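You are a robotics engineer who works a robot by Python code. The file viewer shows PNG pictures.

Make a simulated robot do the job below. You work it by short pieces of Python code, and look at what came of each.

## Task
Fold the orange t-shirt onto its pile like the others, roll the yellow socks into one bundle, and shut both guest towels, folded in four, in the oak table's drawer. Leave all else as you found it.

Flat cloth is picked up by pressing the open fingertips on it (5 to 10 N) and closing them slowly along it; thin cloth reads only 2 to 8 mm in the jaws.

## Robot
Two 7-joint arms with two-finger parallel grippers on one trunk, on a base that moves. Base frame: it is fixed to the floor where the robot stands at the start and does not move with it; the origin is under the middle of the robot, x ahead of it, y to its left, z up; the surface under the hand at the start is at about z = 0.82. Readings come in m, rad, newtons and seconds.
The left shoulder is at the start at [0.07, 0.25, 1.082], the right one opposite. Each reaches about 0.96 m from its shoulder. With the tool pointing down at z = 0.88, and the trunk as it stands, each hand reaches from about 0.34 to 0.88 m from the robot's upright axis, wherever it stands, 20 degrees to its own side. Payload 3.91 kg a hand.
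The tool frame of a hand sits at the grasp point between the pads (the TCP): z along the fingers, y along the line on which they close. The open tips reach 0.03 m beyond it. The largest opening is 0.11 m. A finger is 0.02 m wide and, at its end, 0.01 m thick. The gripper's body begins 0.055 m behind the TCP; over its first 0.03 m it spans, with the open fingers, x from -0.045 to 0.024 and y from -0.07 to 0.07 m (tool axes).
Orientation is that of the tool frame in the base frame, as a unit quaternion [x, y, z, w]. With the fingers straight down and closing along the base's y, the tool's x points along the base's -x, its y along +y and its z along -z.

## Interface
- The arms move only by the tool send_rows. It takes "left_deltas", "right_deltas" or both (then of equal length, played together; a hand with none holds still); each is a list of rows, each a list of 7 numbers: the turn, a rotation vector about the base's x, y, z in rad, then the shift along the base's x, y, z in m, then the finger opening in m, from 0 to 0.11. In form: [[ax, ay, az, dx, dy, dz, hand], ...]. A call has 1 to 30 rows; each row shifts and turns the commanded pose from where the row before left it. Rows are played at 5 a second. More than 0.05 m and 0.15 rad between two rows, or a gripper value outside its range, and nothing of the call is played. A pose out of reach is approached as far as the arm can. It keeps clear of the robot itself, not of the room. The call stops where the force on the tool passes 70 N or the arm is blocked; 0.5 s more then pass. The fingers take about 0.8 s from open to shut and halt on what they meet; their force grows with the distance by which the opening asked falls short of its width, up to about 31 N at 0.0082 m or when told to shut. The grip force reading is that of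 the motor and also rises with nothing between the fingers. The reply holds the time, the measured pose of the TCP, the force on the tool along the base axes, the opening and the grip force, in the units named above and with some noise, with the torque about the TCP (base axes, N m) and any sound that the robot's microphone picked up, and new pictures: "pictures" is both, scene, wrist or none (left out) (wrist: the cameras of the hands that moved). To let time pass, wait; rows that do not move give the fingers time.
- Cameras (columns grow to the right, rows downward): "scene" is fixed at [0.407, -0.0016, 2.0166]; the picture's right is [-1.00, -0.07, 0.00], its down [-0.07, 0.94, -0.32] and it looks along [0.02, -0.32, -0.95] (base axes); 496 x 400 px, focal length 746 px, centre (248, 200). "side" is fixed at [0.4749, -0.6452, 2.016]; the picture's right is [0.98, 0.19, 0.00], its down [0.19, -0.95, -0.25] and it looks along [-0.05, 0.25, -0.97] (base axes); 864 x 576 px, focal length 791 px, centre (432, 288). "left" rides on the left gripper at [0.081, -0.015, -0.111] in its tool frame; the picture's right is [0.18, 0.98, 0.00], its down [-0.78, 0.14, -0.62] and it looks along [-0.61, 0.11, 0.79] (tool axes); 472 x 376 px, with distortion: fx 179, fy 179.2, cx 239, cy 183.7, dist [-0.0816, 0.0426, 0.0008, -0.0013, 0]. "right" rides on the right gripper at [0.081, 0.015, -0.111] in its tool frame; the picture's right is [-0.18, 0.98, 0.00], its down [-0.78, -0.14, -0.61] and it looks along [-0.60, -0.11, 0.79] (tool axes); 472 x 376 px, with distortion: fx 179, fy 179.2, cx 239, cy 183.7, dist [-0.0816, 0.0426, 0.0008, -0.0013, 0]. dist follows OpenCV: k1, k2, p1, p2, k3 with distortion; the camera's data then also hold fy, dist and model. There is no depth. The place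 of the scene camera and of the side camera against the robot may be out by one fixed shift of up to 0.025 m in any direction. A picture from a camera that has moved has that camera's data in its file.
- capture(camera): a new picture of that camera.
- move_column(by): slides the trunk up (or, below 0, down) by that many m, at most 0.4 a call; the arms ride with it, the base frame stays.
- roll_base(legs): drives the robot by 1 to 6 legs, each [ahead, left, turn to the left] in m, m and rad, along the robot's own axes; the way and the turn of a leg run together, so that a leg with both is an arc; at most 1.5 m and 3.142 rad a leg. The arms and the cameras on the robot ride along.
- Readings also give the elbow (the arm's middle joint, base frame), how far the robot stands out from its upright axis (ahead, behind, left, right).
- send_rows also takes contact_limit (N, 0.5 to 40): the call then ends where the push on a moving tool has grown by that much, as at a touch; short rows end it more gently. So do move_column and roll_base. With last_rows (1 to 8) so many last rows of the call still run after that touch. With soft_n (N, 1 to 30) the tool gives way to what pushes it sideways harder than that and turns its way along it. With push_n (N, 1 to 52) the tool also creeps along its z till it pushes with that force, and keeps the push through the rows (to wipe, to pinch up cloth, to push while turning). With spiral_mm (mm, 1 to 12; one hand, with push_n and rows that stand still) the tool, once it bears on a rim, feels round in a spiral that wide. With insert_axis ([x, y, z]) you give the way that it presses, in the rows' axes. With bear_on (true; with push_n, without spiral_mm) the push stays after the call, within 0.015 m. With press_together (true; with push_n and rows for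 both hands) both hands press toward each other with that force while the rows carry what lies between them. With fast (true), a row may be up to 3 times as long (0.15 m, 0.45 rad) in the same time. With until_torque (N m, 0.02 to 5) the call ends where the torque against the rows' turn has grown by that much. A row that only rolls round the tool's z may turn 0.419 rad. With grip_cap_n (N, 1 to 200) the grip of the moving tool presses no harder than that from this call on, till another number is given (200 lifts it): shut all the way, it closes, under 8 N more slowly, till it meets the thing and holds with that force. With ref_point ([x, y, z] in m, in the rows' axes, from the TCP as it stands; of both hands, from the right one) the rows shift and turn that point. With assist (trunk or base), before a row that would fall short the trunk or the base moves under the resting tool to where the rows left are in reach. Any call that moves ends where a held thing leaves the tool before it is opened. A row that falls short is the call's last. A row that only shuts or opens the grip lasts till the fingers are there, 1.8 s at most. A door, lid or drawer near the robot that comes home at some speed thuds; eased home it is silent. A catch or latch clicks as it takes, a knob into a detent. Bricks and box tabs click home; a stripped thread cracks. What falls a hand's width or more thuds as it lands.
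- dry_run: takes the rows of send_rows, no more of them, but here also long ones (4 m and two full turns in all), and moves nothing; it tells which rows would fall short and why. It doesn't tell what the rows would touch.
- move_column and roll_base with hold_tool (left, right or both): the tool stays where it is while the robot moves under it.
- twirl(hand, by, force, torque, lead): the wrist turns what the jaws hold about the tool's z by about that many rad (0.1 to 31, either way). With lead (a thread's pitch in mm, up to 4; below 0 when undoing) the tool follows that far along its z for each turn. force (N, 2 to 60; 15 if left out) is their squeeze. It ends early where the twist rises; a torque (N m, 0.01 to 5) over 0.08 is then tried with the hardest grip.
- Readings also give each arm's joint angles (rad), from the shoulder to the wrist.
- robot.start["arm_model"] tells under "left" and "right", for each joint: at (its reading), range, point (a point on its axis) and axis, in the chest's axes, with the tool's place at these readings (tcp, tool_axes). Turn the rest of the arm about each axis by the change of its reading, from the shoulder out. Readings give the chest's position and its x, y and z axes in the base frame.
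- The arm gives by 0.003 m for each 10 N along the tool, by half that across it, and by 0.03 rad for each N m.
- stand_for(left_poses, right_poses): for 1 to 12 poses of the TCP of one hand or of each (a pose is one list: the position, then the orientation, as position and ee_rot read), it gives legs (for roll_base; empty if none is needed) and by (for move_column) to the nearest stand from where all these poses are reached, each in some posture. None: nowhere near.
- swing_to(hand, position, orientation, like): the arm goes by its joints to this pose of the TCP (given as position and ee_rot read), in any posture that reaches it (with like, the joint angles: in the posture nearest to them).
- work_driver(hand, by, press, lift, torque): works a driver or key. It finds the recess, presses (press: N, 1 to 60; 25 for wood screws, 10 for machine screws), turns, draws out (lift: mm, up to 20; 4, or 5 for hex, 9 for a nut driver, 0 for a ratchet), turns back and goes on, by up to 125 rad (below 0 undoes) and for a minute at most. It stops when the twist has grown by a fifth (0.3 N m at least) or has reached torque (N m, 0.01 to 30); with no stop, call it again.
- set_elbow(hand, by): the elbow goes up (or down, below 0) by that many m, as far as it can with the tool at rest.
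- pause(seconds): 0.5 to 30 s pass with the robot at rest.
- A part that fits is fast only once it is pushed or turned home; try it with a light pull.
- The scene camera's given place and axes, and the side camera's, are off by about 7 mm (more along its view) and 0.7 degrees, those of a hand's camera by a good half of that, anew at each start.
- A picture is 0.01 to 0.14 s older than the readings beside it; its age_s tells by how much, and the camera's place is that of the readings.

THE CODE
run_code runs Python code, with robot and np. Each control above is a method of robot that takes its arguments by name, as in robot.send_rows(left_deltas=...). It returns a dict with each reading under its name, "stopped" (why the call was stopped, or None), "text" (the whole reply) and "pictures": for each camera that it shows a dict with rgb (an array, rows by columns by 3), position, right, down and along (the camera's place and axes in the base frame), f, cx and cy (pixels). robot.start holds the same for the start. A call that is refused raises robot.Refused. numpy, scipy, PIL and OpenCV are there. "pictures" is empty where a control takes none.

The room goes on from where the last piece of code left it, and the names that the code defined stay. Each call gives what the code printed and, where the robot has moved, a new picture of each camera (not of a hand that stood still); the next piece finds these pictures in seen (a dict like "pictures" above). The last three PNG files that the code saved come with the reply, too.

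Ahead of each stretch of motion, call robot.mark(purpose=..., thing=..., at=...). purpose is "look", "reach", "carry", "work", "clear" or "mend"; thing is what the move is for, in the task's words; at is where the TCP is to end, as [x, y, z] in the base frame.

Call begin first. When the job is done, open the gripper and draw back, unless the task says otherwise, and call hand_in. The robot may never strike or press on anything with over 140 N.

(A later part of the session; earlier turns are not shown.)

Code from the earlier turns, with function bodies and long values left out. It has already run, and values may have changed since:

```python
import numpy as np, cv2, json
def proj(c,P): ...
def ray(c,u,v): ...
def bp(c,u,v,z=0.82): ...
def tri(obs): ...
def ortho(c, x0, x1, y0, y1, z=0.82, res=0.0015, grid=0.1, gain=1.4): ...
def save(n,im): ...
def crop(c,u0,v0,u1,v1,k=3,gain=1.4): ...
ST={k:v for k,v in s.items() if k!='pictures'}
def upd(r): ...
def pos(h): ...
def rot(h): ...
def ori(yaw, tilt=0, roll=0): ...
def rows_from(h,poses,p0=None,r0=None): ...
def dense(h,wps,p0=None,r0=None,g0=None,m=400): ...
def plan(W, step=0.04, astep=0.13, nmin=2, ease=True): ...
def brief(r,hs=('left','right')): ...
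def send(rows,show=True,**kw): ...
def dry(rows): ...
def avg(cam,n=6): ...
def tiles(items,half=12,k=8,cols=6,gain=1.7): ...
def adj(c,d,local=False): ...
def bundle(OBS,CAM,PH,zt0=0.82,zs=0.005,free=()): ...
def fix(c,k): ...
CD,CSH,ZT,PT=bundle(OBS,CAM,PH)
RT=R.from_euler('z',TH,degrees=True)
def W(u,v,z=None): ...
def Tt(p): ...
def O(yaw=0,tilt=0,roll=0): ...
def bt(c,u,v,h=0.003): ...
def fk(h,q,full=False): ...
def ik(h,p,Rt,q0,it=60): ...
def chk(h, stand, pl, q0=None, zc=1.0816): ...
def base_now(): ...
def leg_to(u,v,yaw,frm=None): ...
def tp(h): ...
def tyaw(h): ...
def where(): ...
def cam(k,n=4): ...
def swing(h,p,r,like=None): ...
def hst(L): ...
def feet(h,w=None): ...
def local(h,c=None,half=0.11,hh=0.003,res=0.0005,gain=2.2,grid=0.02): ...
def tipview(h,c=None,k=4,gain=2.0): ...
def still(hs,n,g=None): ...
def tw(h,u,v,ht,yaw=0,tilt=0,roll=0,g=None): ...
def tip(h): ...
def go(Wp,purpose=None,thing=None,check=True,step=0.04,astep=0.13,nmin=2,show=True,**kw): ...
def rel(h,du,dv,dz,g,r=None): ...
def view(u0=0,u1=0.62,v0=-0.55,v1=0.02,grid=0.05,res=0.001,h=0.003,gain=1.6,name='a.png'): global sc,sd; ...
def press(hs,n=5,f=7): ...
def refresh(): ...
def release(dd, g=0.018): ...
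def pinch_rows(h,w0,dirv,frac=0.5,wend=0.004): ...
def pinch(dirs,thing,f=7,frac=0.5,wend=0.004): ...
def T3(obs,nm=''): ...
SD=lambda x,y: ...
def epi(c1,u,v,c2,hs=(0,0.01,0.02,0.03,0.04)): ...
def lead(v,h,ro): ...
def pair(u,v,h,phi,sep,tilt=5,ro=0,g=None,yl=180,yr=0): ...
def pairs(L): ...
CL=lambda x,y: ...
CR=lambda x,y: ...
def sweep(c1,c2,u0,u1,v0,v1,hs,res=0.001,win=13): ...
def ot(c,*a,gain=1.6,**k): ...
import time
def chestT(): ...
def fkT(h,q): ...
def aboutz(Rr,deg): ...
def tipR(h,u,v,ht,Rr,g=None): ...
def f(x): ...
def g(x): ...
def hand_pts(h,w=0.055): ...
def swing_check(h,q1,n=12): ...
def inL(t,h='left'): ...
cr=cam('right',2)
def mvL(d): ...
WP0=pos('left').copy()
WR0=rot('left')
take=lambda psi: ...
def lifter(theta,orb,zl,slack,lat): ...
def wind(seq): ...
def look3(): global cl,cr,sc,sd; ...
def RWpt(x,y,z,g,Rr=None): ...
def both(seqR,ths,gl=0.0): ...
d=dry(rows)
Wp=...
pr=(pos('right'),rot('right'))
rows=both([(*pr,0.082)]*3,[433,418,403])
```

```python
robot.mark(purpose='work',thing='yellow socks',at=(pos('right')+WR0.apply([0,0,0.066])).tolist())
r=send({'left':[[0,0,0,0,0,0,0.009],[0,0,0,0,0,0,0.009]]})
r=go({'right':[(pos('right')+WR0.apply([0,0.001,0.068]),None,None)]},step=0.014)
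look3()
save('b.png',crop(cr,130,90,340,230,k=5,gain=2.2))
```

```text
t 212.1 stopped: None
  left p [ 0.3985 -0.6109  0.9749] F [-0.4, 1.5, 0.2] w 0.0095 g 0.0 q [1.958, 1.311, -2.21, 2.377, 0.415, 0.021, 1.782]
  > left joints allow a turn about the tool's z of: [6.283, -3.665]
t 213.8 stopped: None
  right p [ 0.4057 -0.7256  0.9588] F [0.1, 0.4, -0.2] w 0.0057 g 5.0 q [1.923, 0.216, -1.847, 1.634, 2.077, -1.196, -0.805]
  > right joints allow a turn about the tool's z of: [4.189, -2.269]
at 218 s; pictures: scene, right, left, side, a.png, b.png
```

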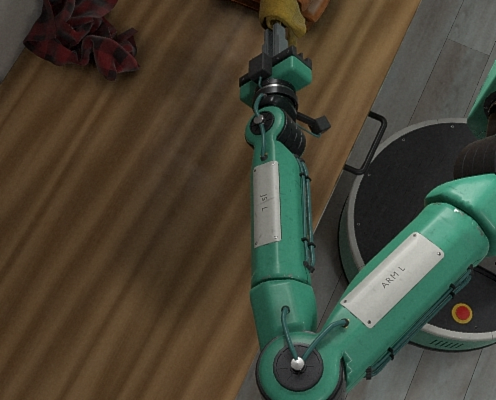

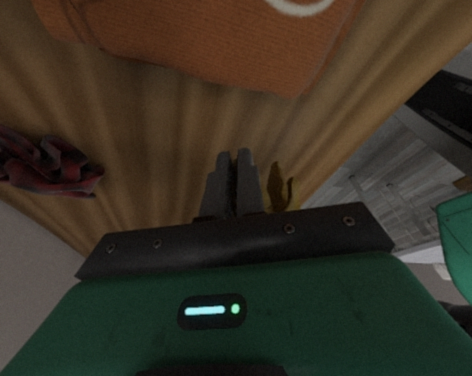

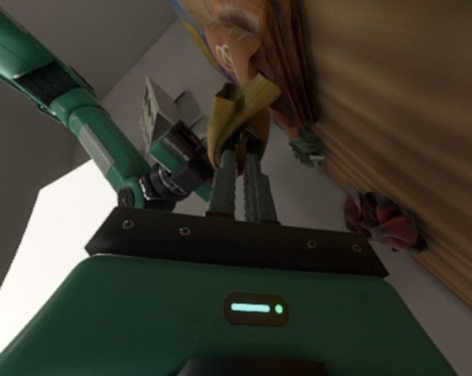

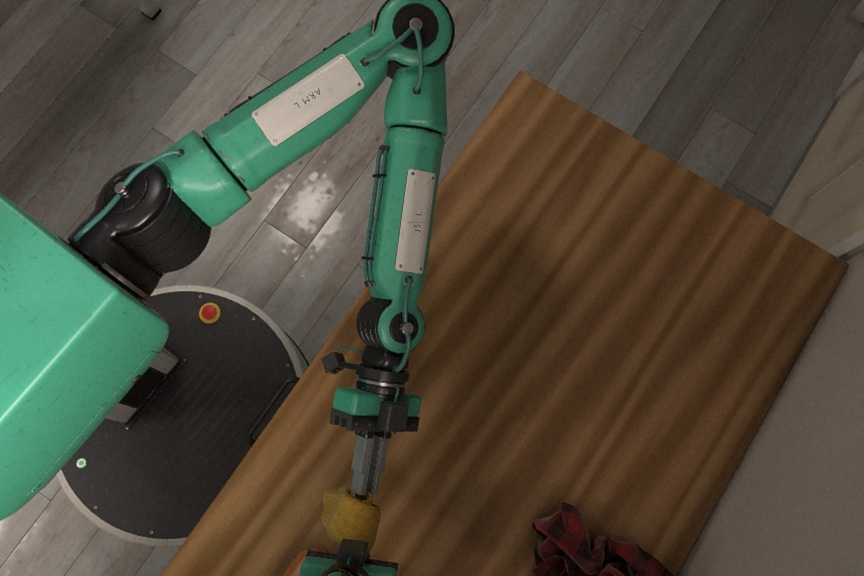

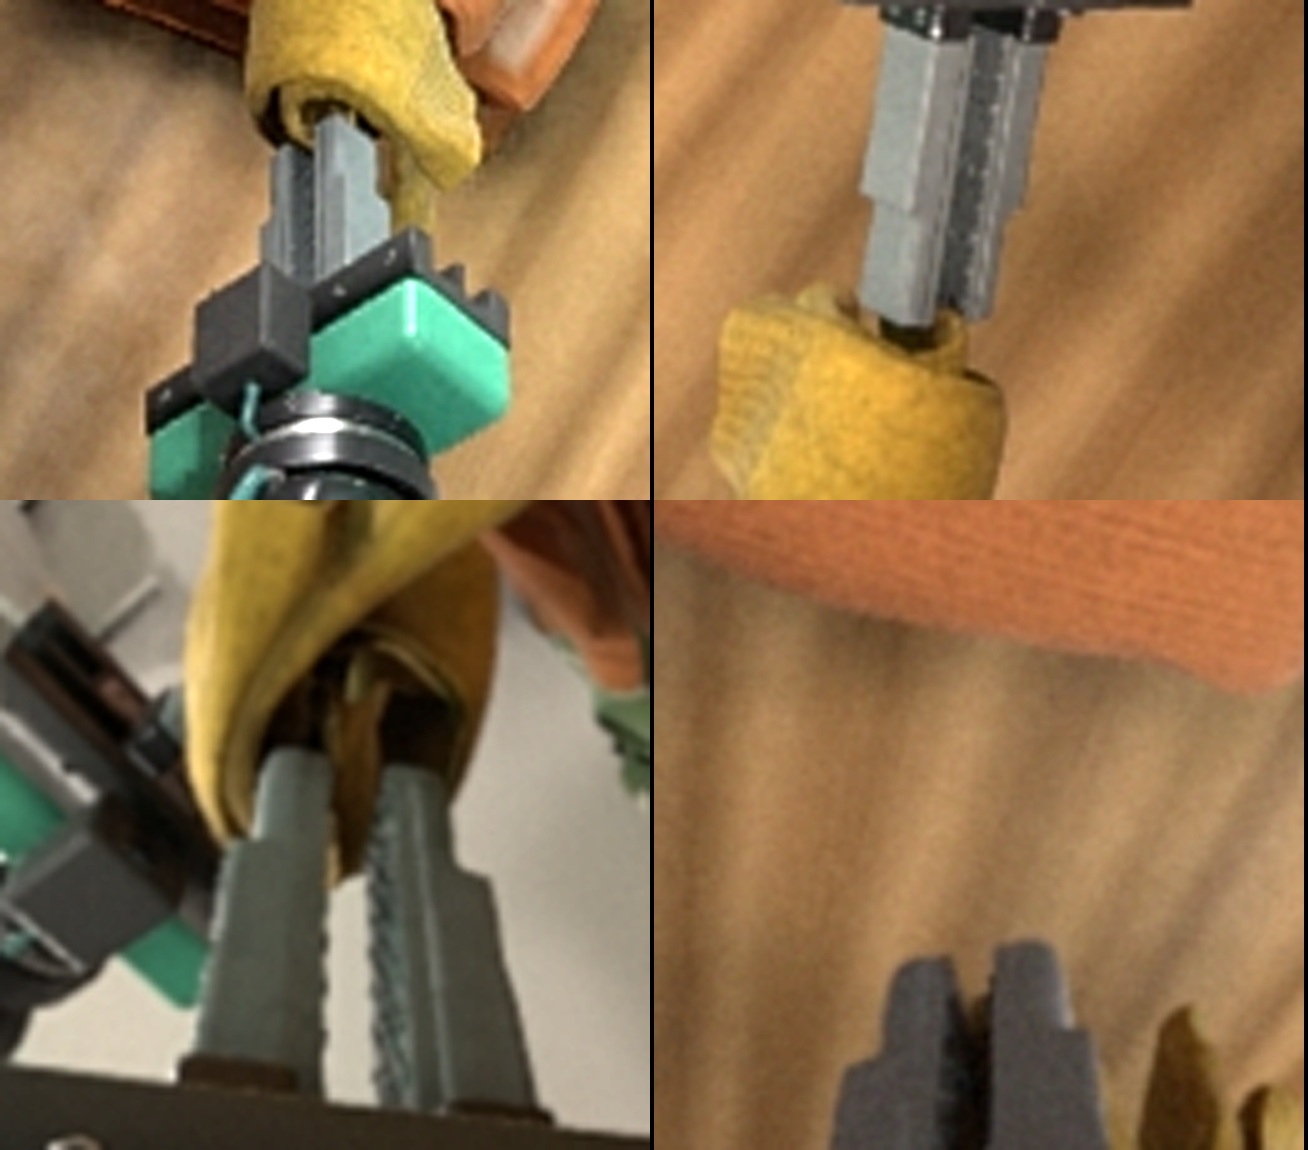

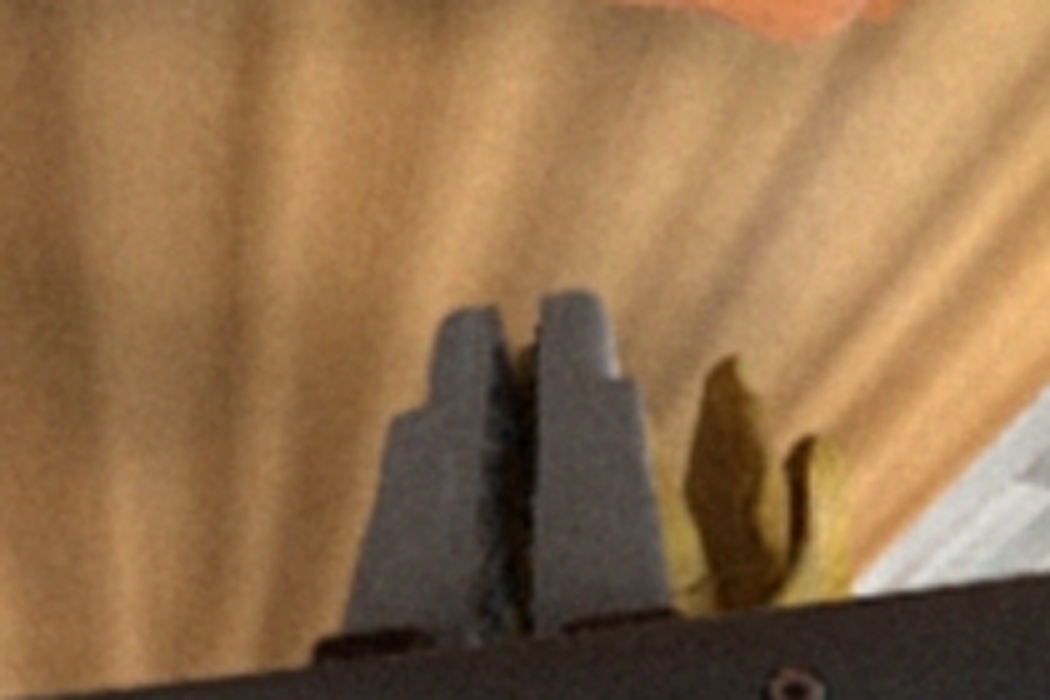

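```python
stand=tuple(base_now())
qL=chk('left',stand,[(0.22,-0.42,1.08,180,0,0)],q0=np.array([2.0,1.0,-2.0,2.1,-1.3,1.3,1.2]),zc=ST['chest position'][2])
q0=np.array(ST['left_joint angles'])
for t in np.linspace(0,1,9):
    p,B,pts=fkT('left',q0+(qL-q0)*t);X=p+hand_pts('left',0.01)@B.T
    print('%.2f'%t,'tip in winder frame',WR0.inv().apply(W(*X[:2].mean(0))-WP0).round(3),'min h %.3f'%(X[:,2].min()-ZT))
```

```text
l [  0.22  -0.42   1.08 180.     0.     0.  ] err 0.000 [ 2.13  1.22 -1.77  1.81 -1.3   1.85  0.68] elbow [-0.07 -0.21  1.16]
0.00 tip in winder frame [-0.001 -0.004  0.028] min h 0.100
0.12 tip in winder frame [-0.044 -0.01   0.023] min h 0.112
0.25 tip in winder frame [-0.063 -0.02   0.01 ] min h 0.124
0.38 tip in winder frame [-0.061 -0.023 -0.008] min h 0.147
0.50 tip in winder frame [-0.045 -0.011 -0.032] min h 0.179
0.62 tip in winder frame [-0.024  0.018 -0.064] min h 0.179
0.75 tip in winder frame [-0.009  0.063 -0.106] min h 0.176
0.88 tip in winder frame [-0.007  0.113 -0.16 ] min h 0.190
1.00 tip in winder frame [-0.02   0.158 -0.225] min h 0.222
at 218 s; pictures: none, as the robot has not moved
```

```python
go({'right':[(pos('right')+WR0.apply([0,0.0,0.013]),None,None)]},show=False)
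robot.mark(purpose='clear',thing='yellow socks',at=W(0.22,-0.42,1.08).tolist())
swing('left',W(0.22,-0.42,1.08),O(180),qL)
print(ST['right_width'],ST['right_grasp_force'])
cl=cam('left',2);cr=cam('right',2);sd=cam('side',2);sc=cam('scene',2)
save('a.png',hst([crop(sc,220,0,340,80,k=5,gain=2.2),crop(sd,290,476,410,576,k=5,gain=2.0)]))
```

```text
t 221.7 stopped: None
  left p [ 0.5432 -0.388   1.0797] F [-1.0, 0.1, 0.0] w 0.0084 g 0.1 q [2.087, 1.236, -1.693, 1.822, -1.309, 1.878, 0.693]
0.0057 6.1
at 222 s; pictures: scene, right, left, side, a.png
```

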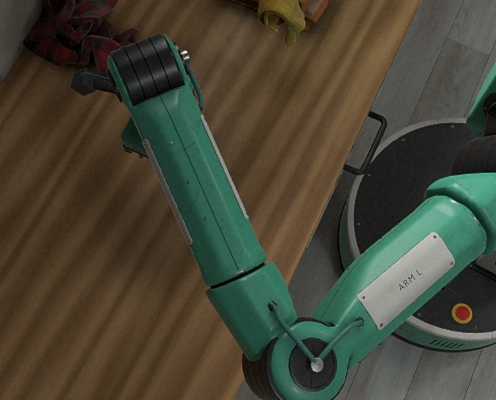

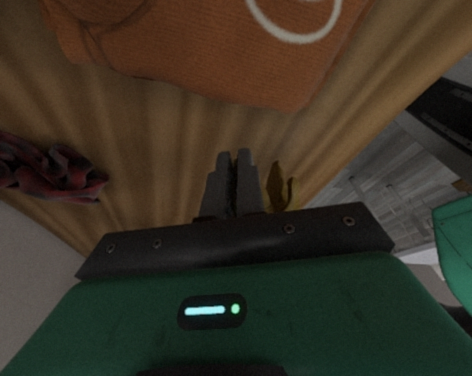

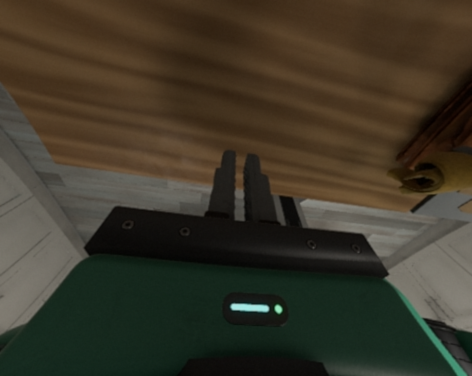

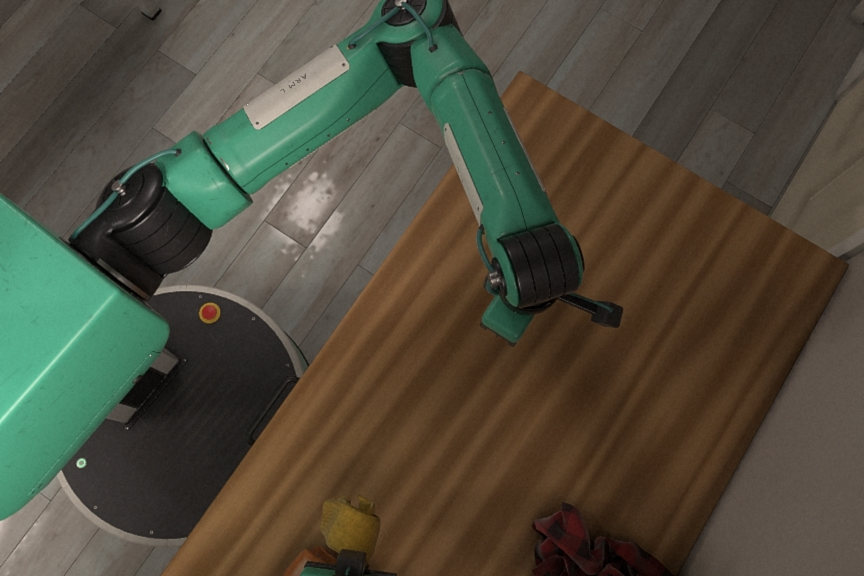

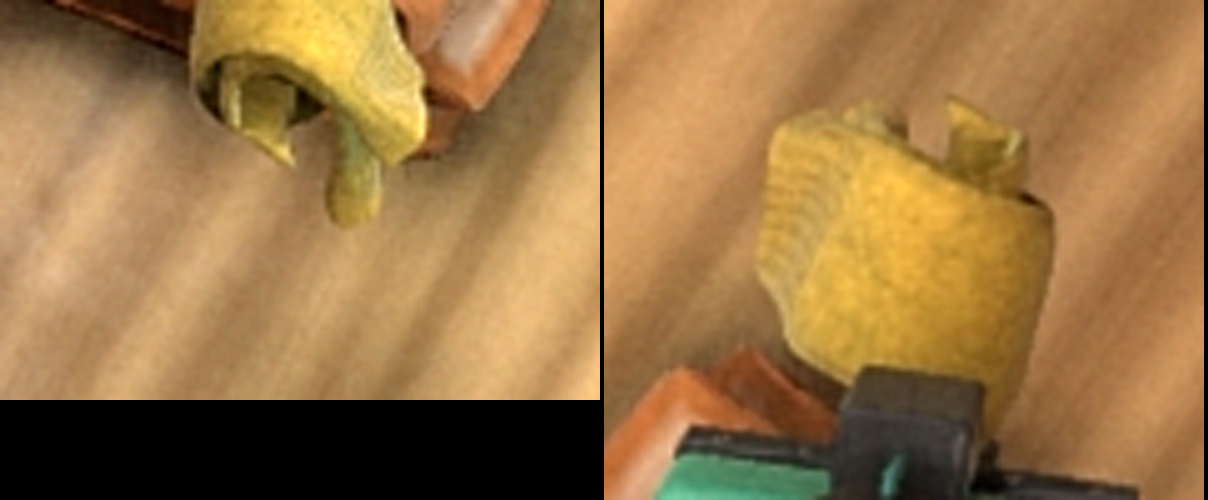

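```python
Wp={'right':[tw('right',0.228,-0.745,0.088,115,10,-30),tw('right',0.228,-0.715,0.052,115,8,-52),tw('right',0.214,-0.721,0.034,115,7,-53),tw('right',0.198,-0.729,0.022,115,6,-53)]}
go(Wp,'carry','yellow socks',step=0.018,astep=0.11)
cl=cam('left',2);cr=cam('right',2);sd=cam('side',2);sc=cam('scene',2)
save('a.png',hst([crop(sc,200,10,320,110,k=5,gain=2.2),crop(sd,310,450,430,550,k=5,gain=2.0)]))
save('b.png',hst([crop(cl,340,120,450,210,k=6,gain=2.2),crop(cr,170,120,320,230,k=5,gain=2.2)]))
```

```text
t 225.0 stopped: None
  right p [ 0.3838 -0.6697  0.8662] F [0.3, -0.1, -0.3] w 0.0053 g 5.0 q [1.833, 0.099, -2.089, 2.129, 0.471, -1.11, 0.499]
  > right joints allow a turn about the tool's z of: [4.189, -1.571]
at 229 s; pictures: scene, right, side, a.png, b.png
```

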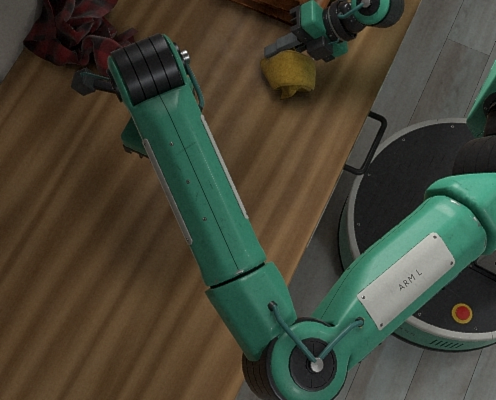

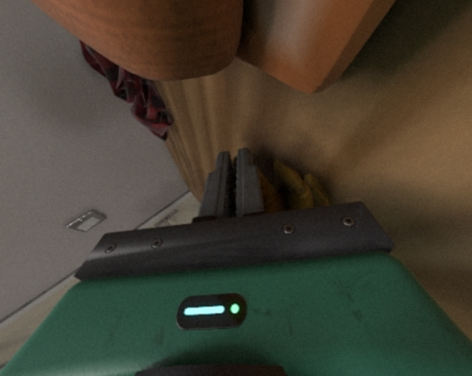

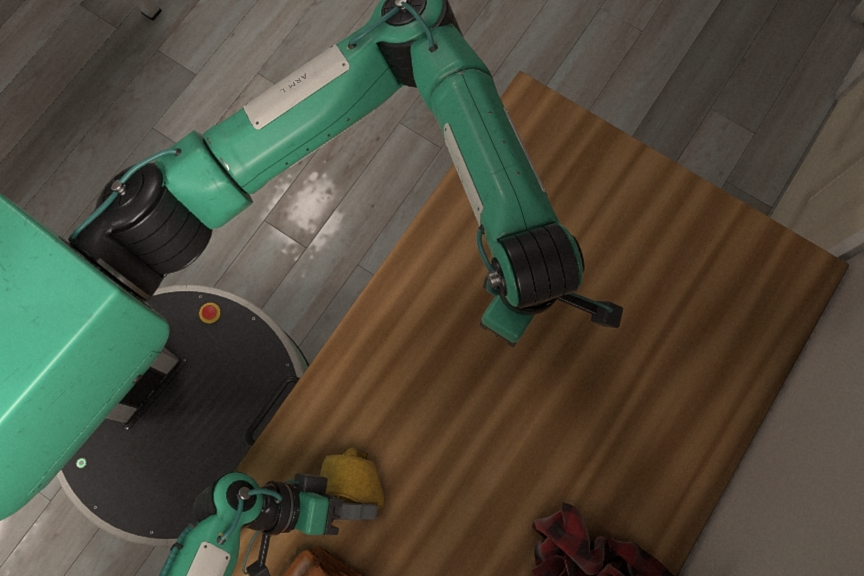

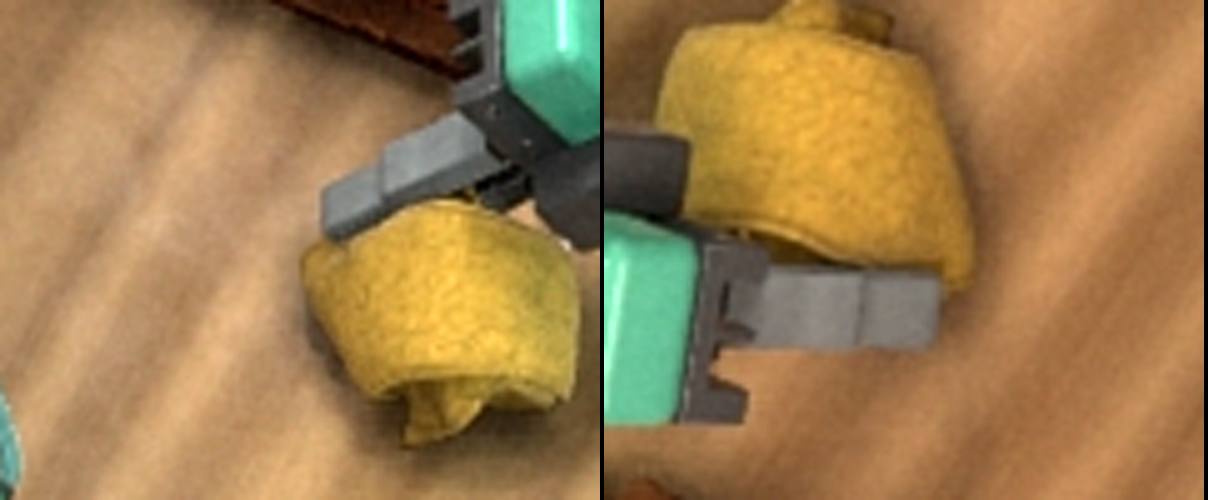

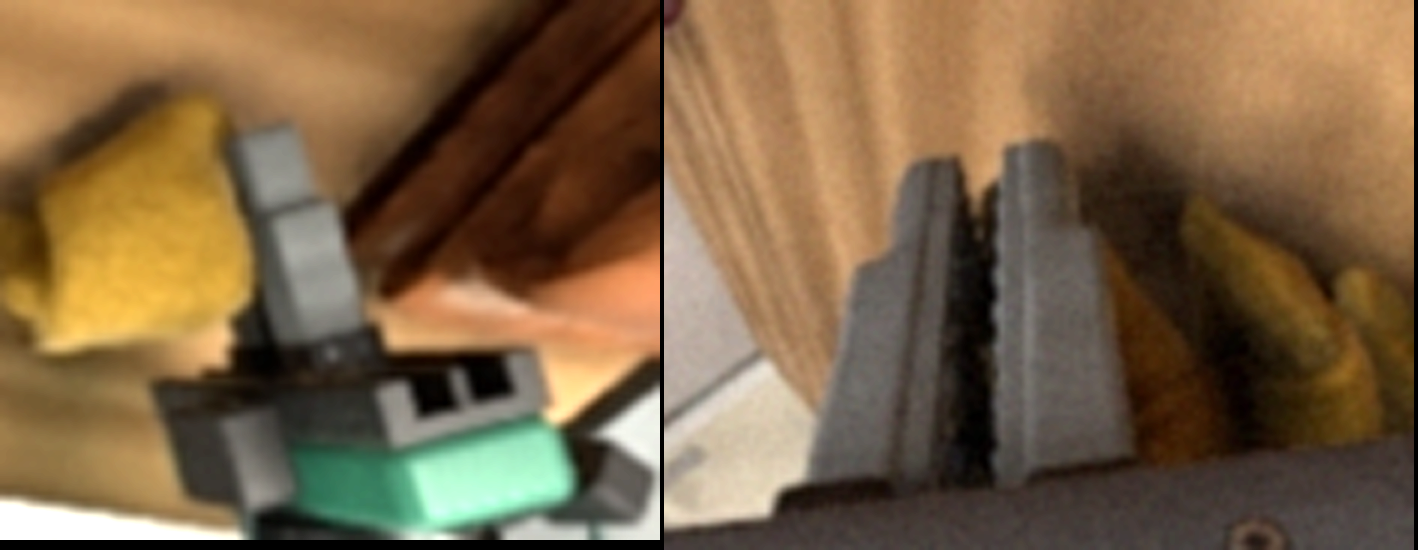

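```python
go({'right':[tw('right',0.187,-0.733,0.018,115,5,-53)]},step=0.01,show=False)
robot.mark(purpose='clear',thing='yellow socks',at=W(0.25,-0.74,1.02).tolist())
r=send({'right':[[0,0,0,*map(float,RT.apply([0.003,0.0015,0.005])),0.02],[0,0,0,0,0,0,0.02]]},grip_cap_n=200)
Wp={'right':[tw('right',0.198,-0.748,0.034,115,3,-50,0.022),tw('right',0.205,-0.755,0.09,110,0,-30,0.03),tw('right',0.25,-0.76,0.18,95,0,-5,0.04)]}
go(Wp,step=0.025)
time.sleep(1)
cl=cam('left',3);cr=cam('right',3);sd=cam('side',4);sc=cam('scene',4)
save('a.png',hst([crop(sc,220,10,340,110,k=5,gain=2.2),crop(sd,290,440,410,540,k=5,gain=2.0)]))
save('b.png',hst([crop(cl,340,120,450,210,k=6,gain=2.2),crop(cr,200,90,350,200,k=5,gain=2.2)]))
```

```text
t 235.4 stopped: None
  right p [ 0.3753 -0.6687  0.8668] F [0.2, -0.1, -0.5] w 0.0205 g 0.1 q [1.841, 0.086, -2.098, 2.152, 0.468, -1.14, 0.511]
  > right joints allow a turn about the tool's z of: [4.189, -1.396]
t 238.2 stopped: None
  right p [ 0.4421 -0.7143  1.0364] F [0.1, 0.3, -0.2] w 0.0395 g 0.1 q [2.091, 0.059, -1.848, 1.478, 2.032, -1.374, -0.417]
  > right joints allow a turn about the tool's z of: [3.84, -2.618]
at 238 s; pictures: scene, right, side, a.png, b.png
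```

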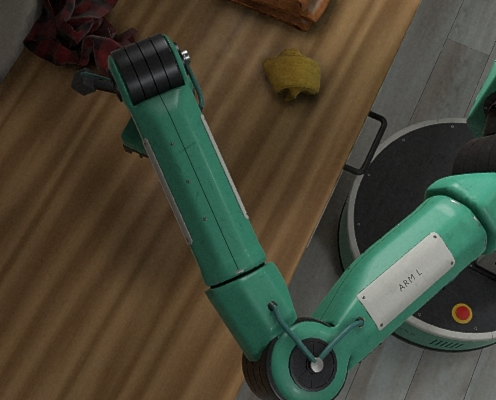

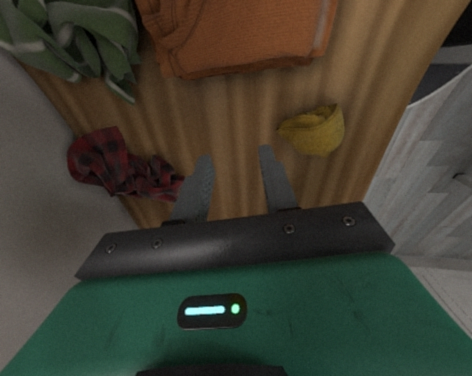

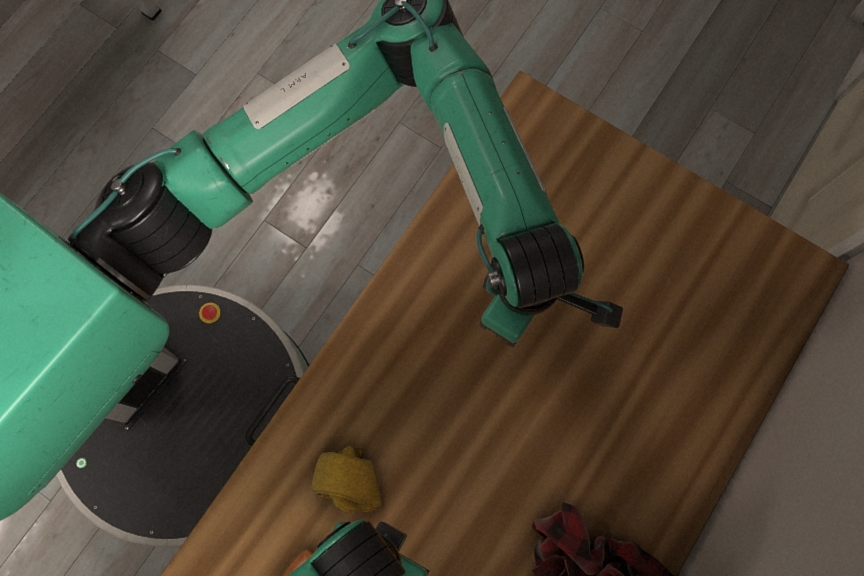

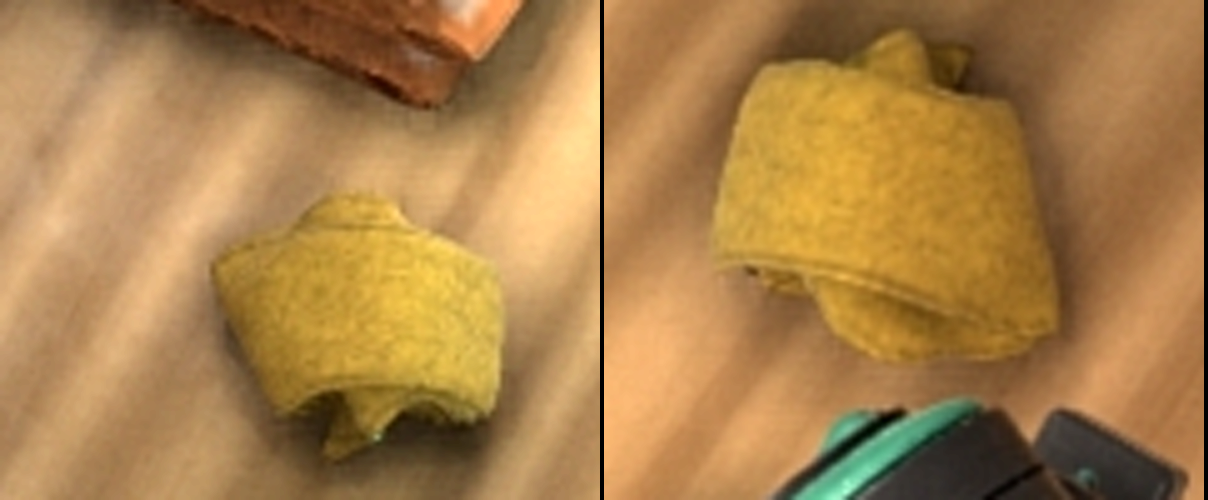

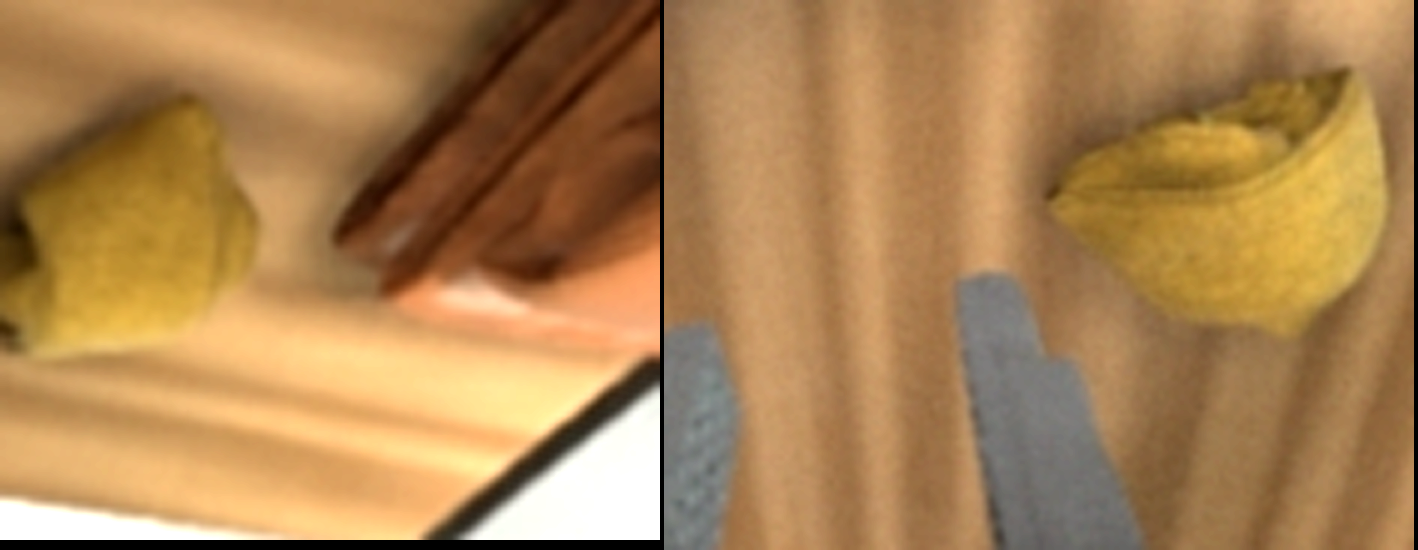

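```python
cr=cam('right',8);sd=cam('side',8);sc=cam('scene',8)
save('a.png',crop(cr,0,0,220,220,k=5,gain=2.6))
save('b.png',hst([ot(cr,0.33,0.66,-1.0,-0.5,h=0.02,grid=0.05,res=0.0006,gain=2.6),ot(sc,0.33,0.66,-0.76,-0.5,h=0.02,grid=0.05,res=0.0006,gain=2.6)]))
save('c.png',crop(sd,515,490,690,576,k=7,gain=2.8))
```

```text
at 238 s; pictures: a.png, b.png, c.png
```

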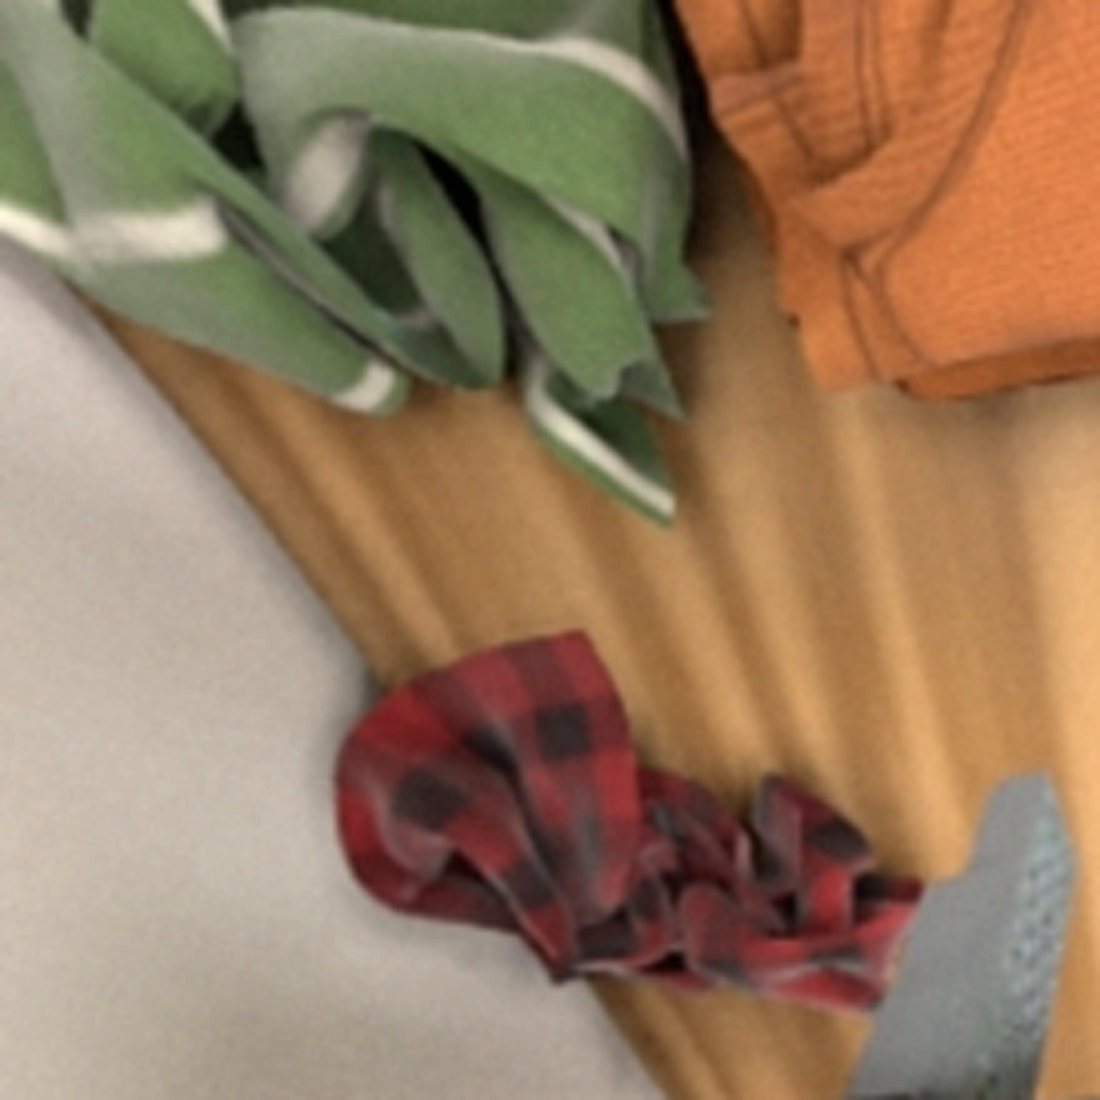

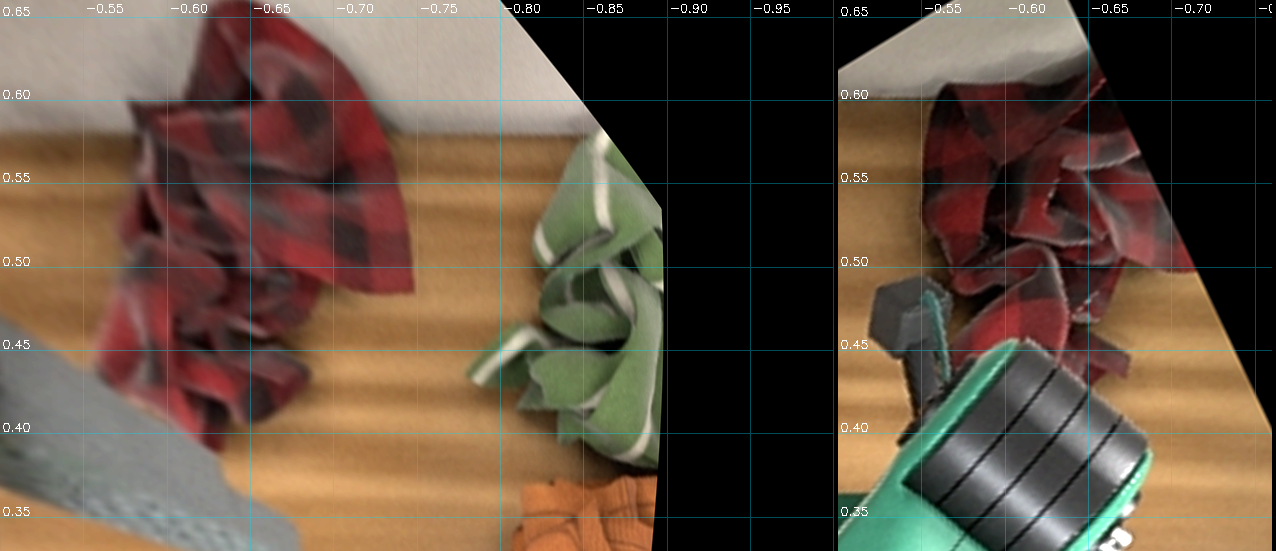

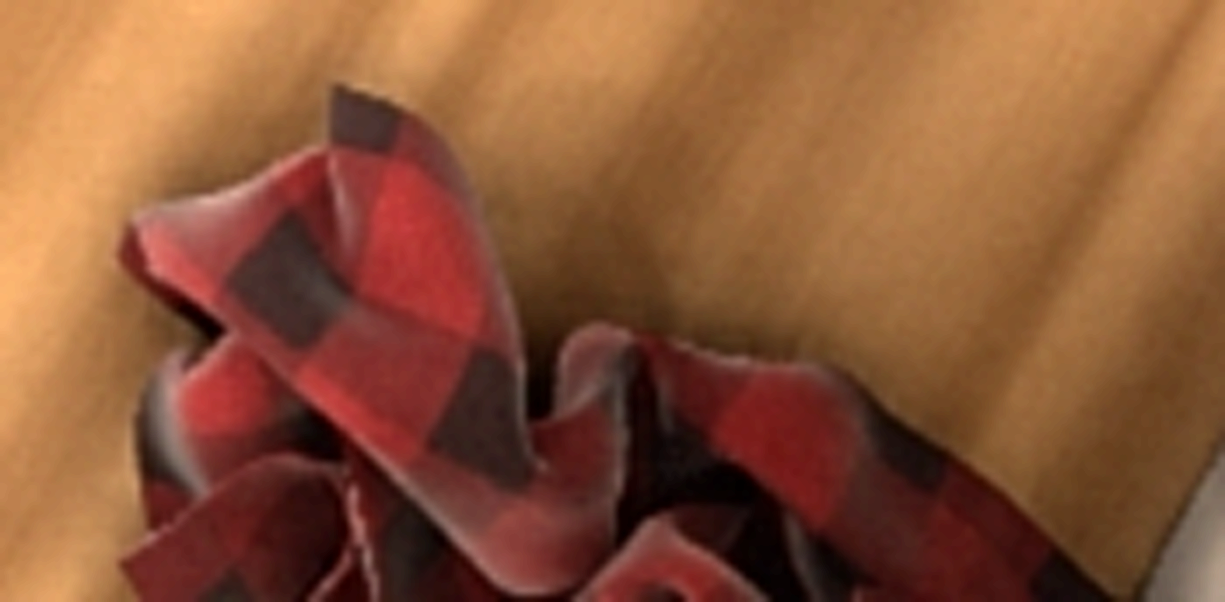

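```python
robot.mark(purpose='reach',thing='red guest towel',at=W(0.43,-0.56,0.9).tolist())
r=upd(robot.roll_base(legs=[leg_to(-0.303,-0.63,-2)]));where()
Wp={'left':[tw('left',0.34,-0.36,0.17,215,0,0,0.03),tw('left',0.42,-0.50,0.11,255,10,0,0.04)],'right':[tw('right',0.33,-0.66,0.15,90,0,0,0.04),tw('right',0.43,-0.73,0.12,95,10,0,0.04)]}
go(Wp,step=0.04,astep=0.14);where()
cl=cam('left',6);cr=cam('right',6);sd=cam('side',6);sc=cam('scene',6)
save('a.png',crop(cl,130,50,400,230,k=5,gain=2.8))
save('b.png',crop(cr,80,40,350,230,k=5,gain=2.8))
```

```text
base [-0.308 -0.633 -1.655] chest z 1.0835
  left uvz [ 0.2134 -0.21    1.0791] yaw -178 zaxis [-0. -0. -1.] w 0.0084 elbow [-0.08 -0.02  1.16]
  right uvz [ 0.2548 -0.5482  1.0358] yaw 97 zaxis [ 0.09  0.   -1.  ] w 0.0395 elbow [ 0.11 -0.9   1.28]
t 243.6 stopped: None
  left p [ 0.7011 -0.5342  0.9633] F [-0.7, 0.2, 0.0] w 0.0403 g 0.1 q [1.778, 0.468, -1.756, 1.19, -1.213, 1.478, 2.039]
  right p [ 0.6216 -0.7589  0.9753] F [0.0, 0.5, -0.1] w 0.0395 g 0.0 q [1.845, 0.284, -1.88, 1.056, 2.054, -1.408, -0.988]
  > left joints allow a turn about the tool's z of: [5.061, -1.047]
  > right joints allow a turn about the tool's z of: [4.189, -1.92]
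base [-0.308 -0.633 -1.655] chest z 1.0833
  left uvz [ 0.4215 -0.4974  0.9633] yaw -105 zaxis [-0.05 -0.17 -0.98] w 0.0403 elbow [ 0.14 -0.23  1.15]
  right uvz [ 0.4308 -0.7356  0.9753] yaw 95 zaxis [-0.02  0.17 -0.99] w 0.0395 elbow [ 0.13 -0.99  1.18]
at 244 s; pictures: scene, right, left, side, a.png, b.png
```

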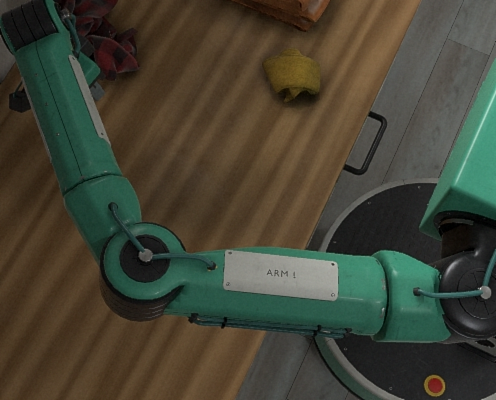

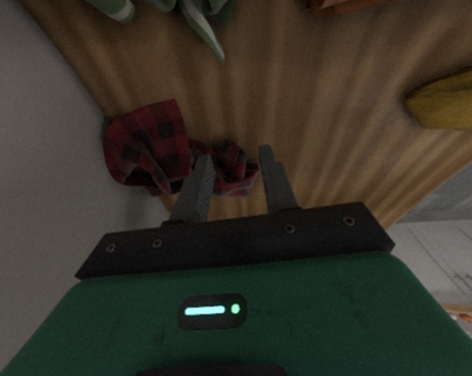

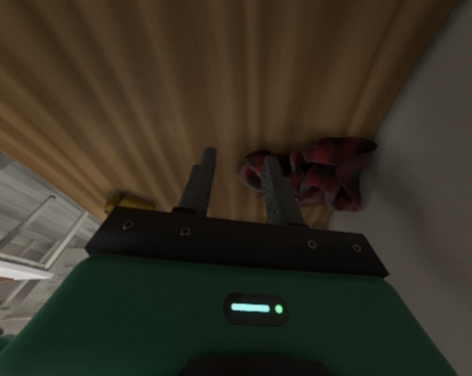

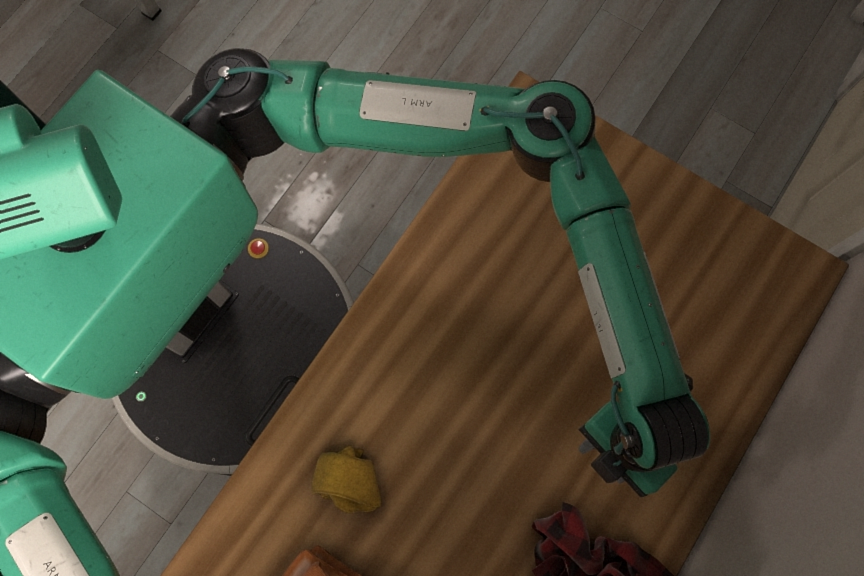

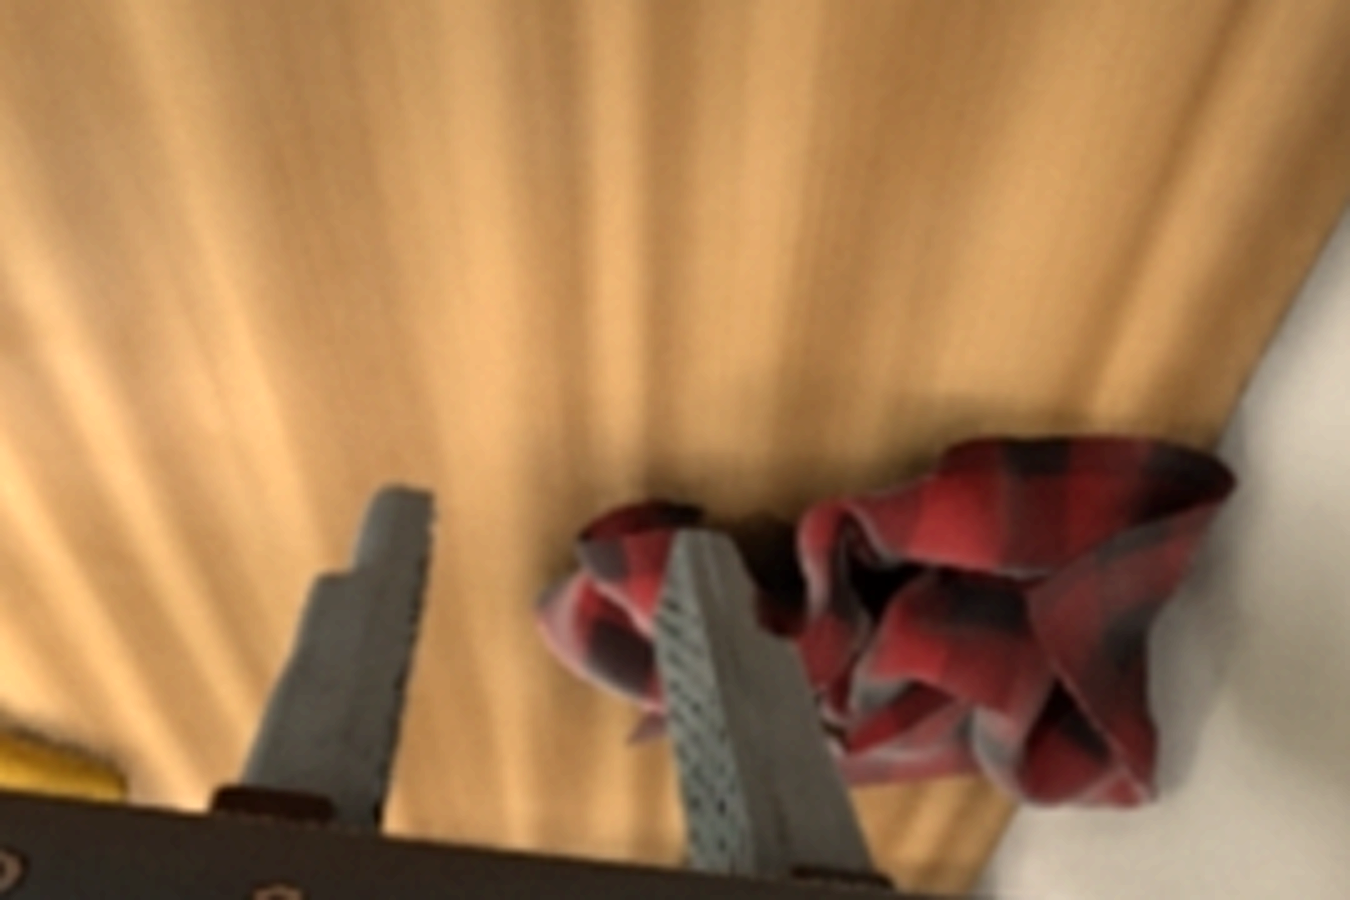

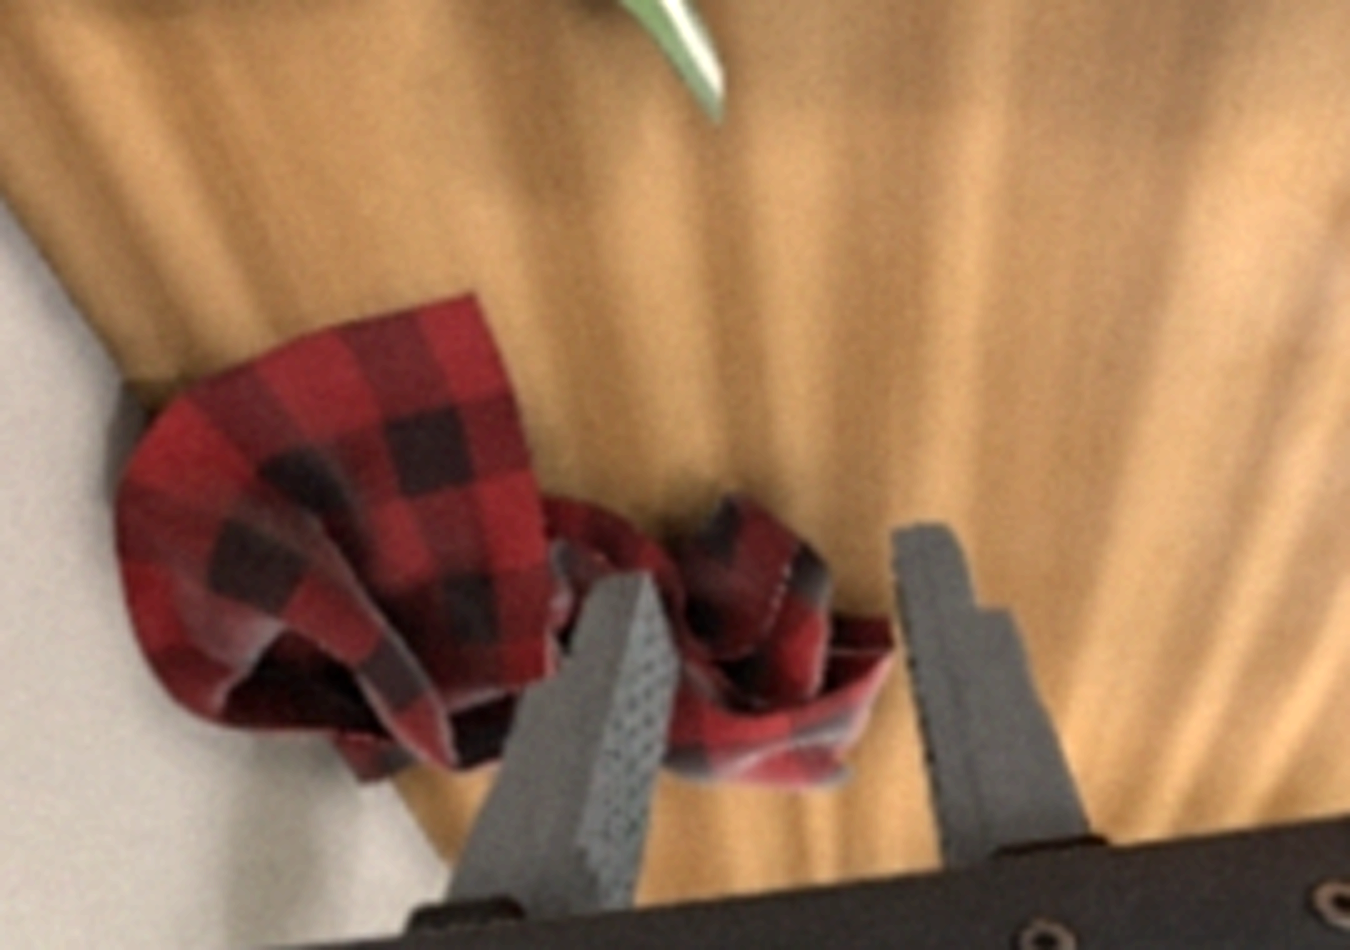

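```python
import inspect
where()
```

```text
base [-0.308 -0.633 -1.655] chest z 1.0833
  left uvz [ 0.4215 -0.4974  0.9633] yaw -105 zaxis [-0.05 -0.17 -0.98] w 0.0403 elbow [ 0.14 -0.23  1.15]
  right uvz [ 0.4308 -0.7356  0.9753] yaw 95 zaxis [-0.02  0.17 -0.99] w 0.0395 elbow [ 0.13 -0.99  1.18]
at 244 s; pictures: none, as the robot has not moved
```

```python
cl=cam('left',6);cr=cam('right',6);sd=cam('side',6);sc=cam('scene',6)
save('a.png',hst([crop(cl,0,0,472,376,k=2,gain=1.8),crop(cr,0,0,472,376,k=2,gain=1.8)]))
save('b.png',crop(sd,0,0,864,576,k=2,gain=1.4))
save('c.png',crop(sc,0,0,496,400,k=2,gain=1.4))
```

```text
at 244 s; pictures: a.png, b.png, c.png
```

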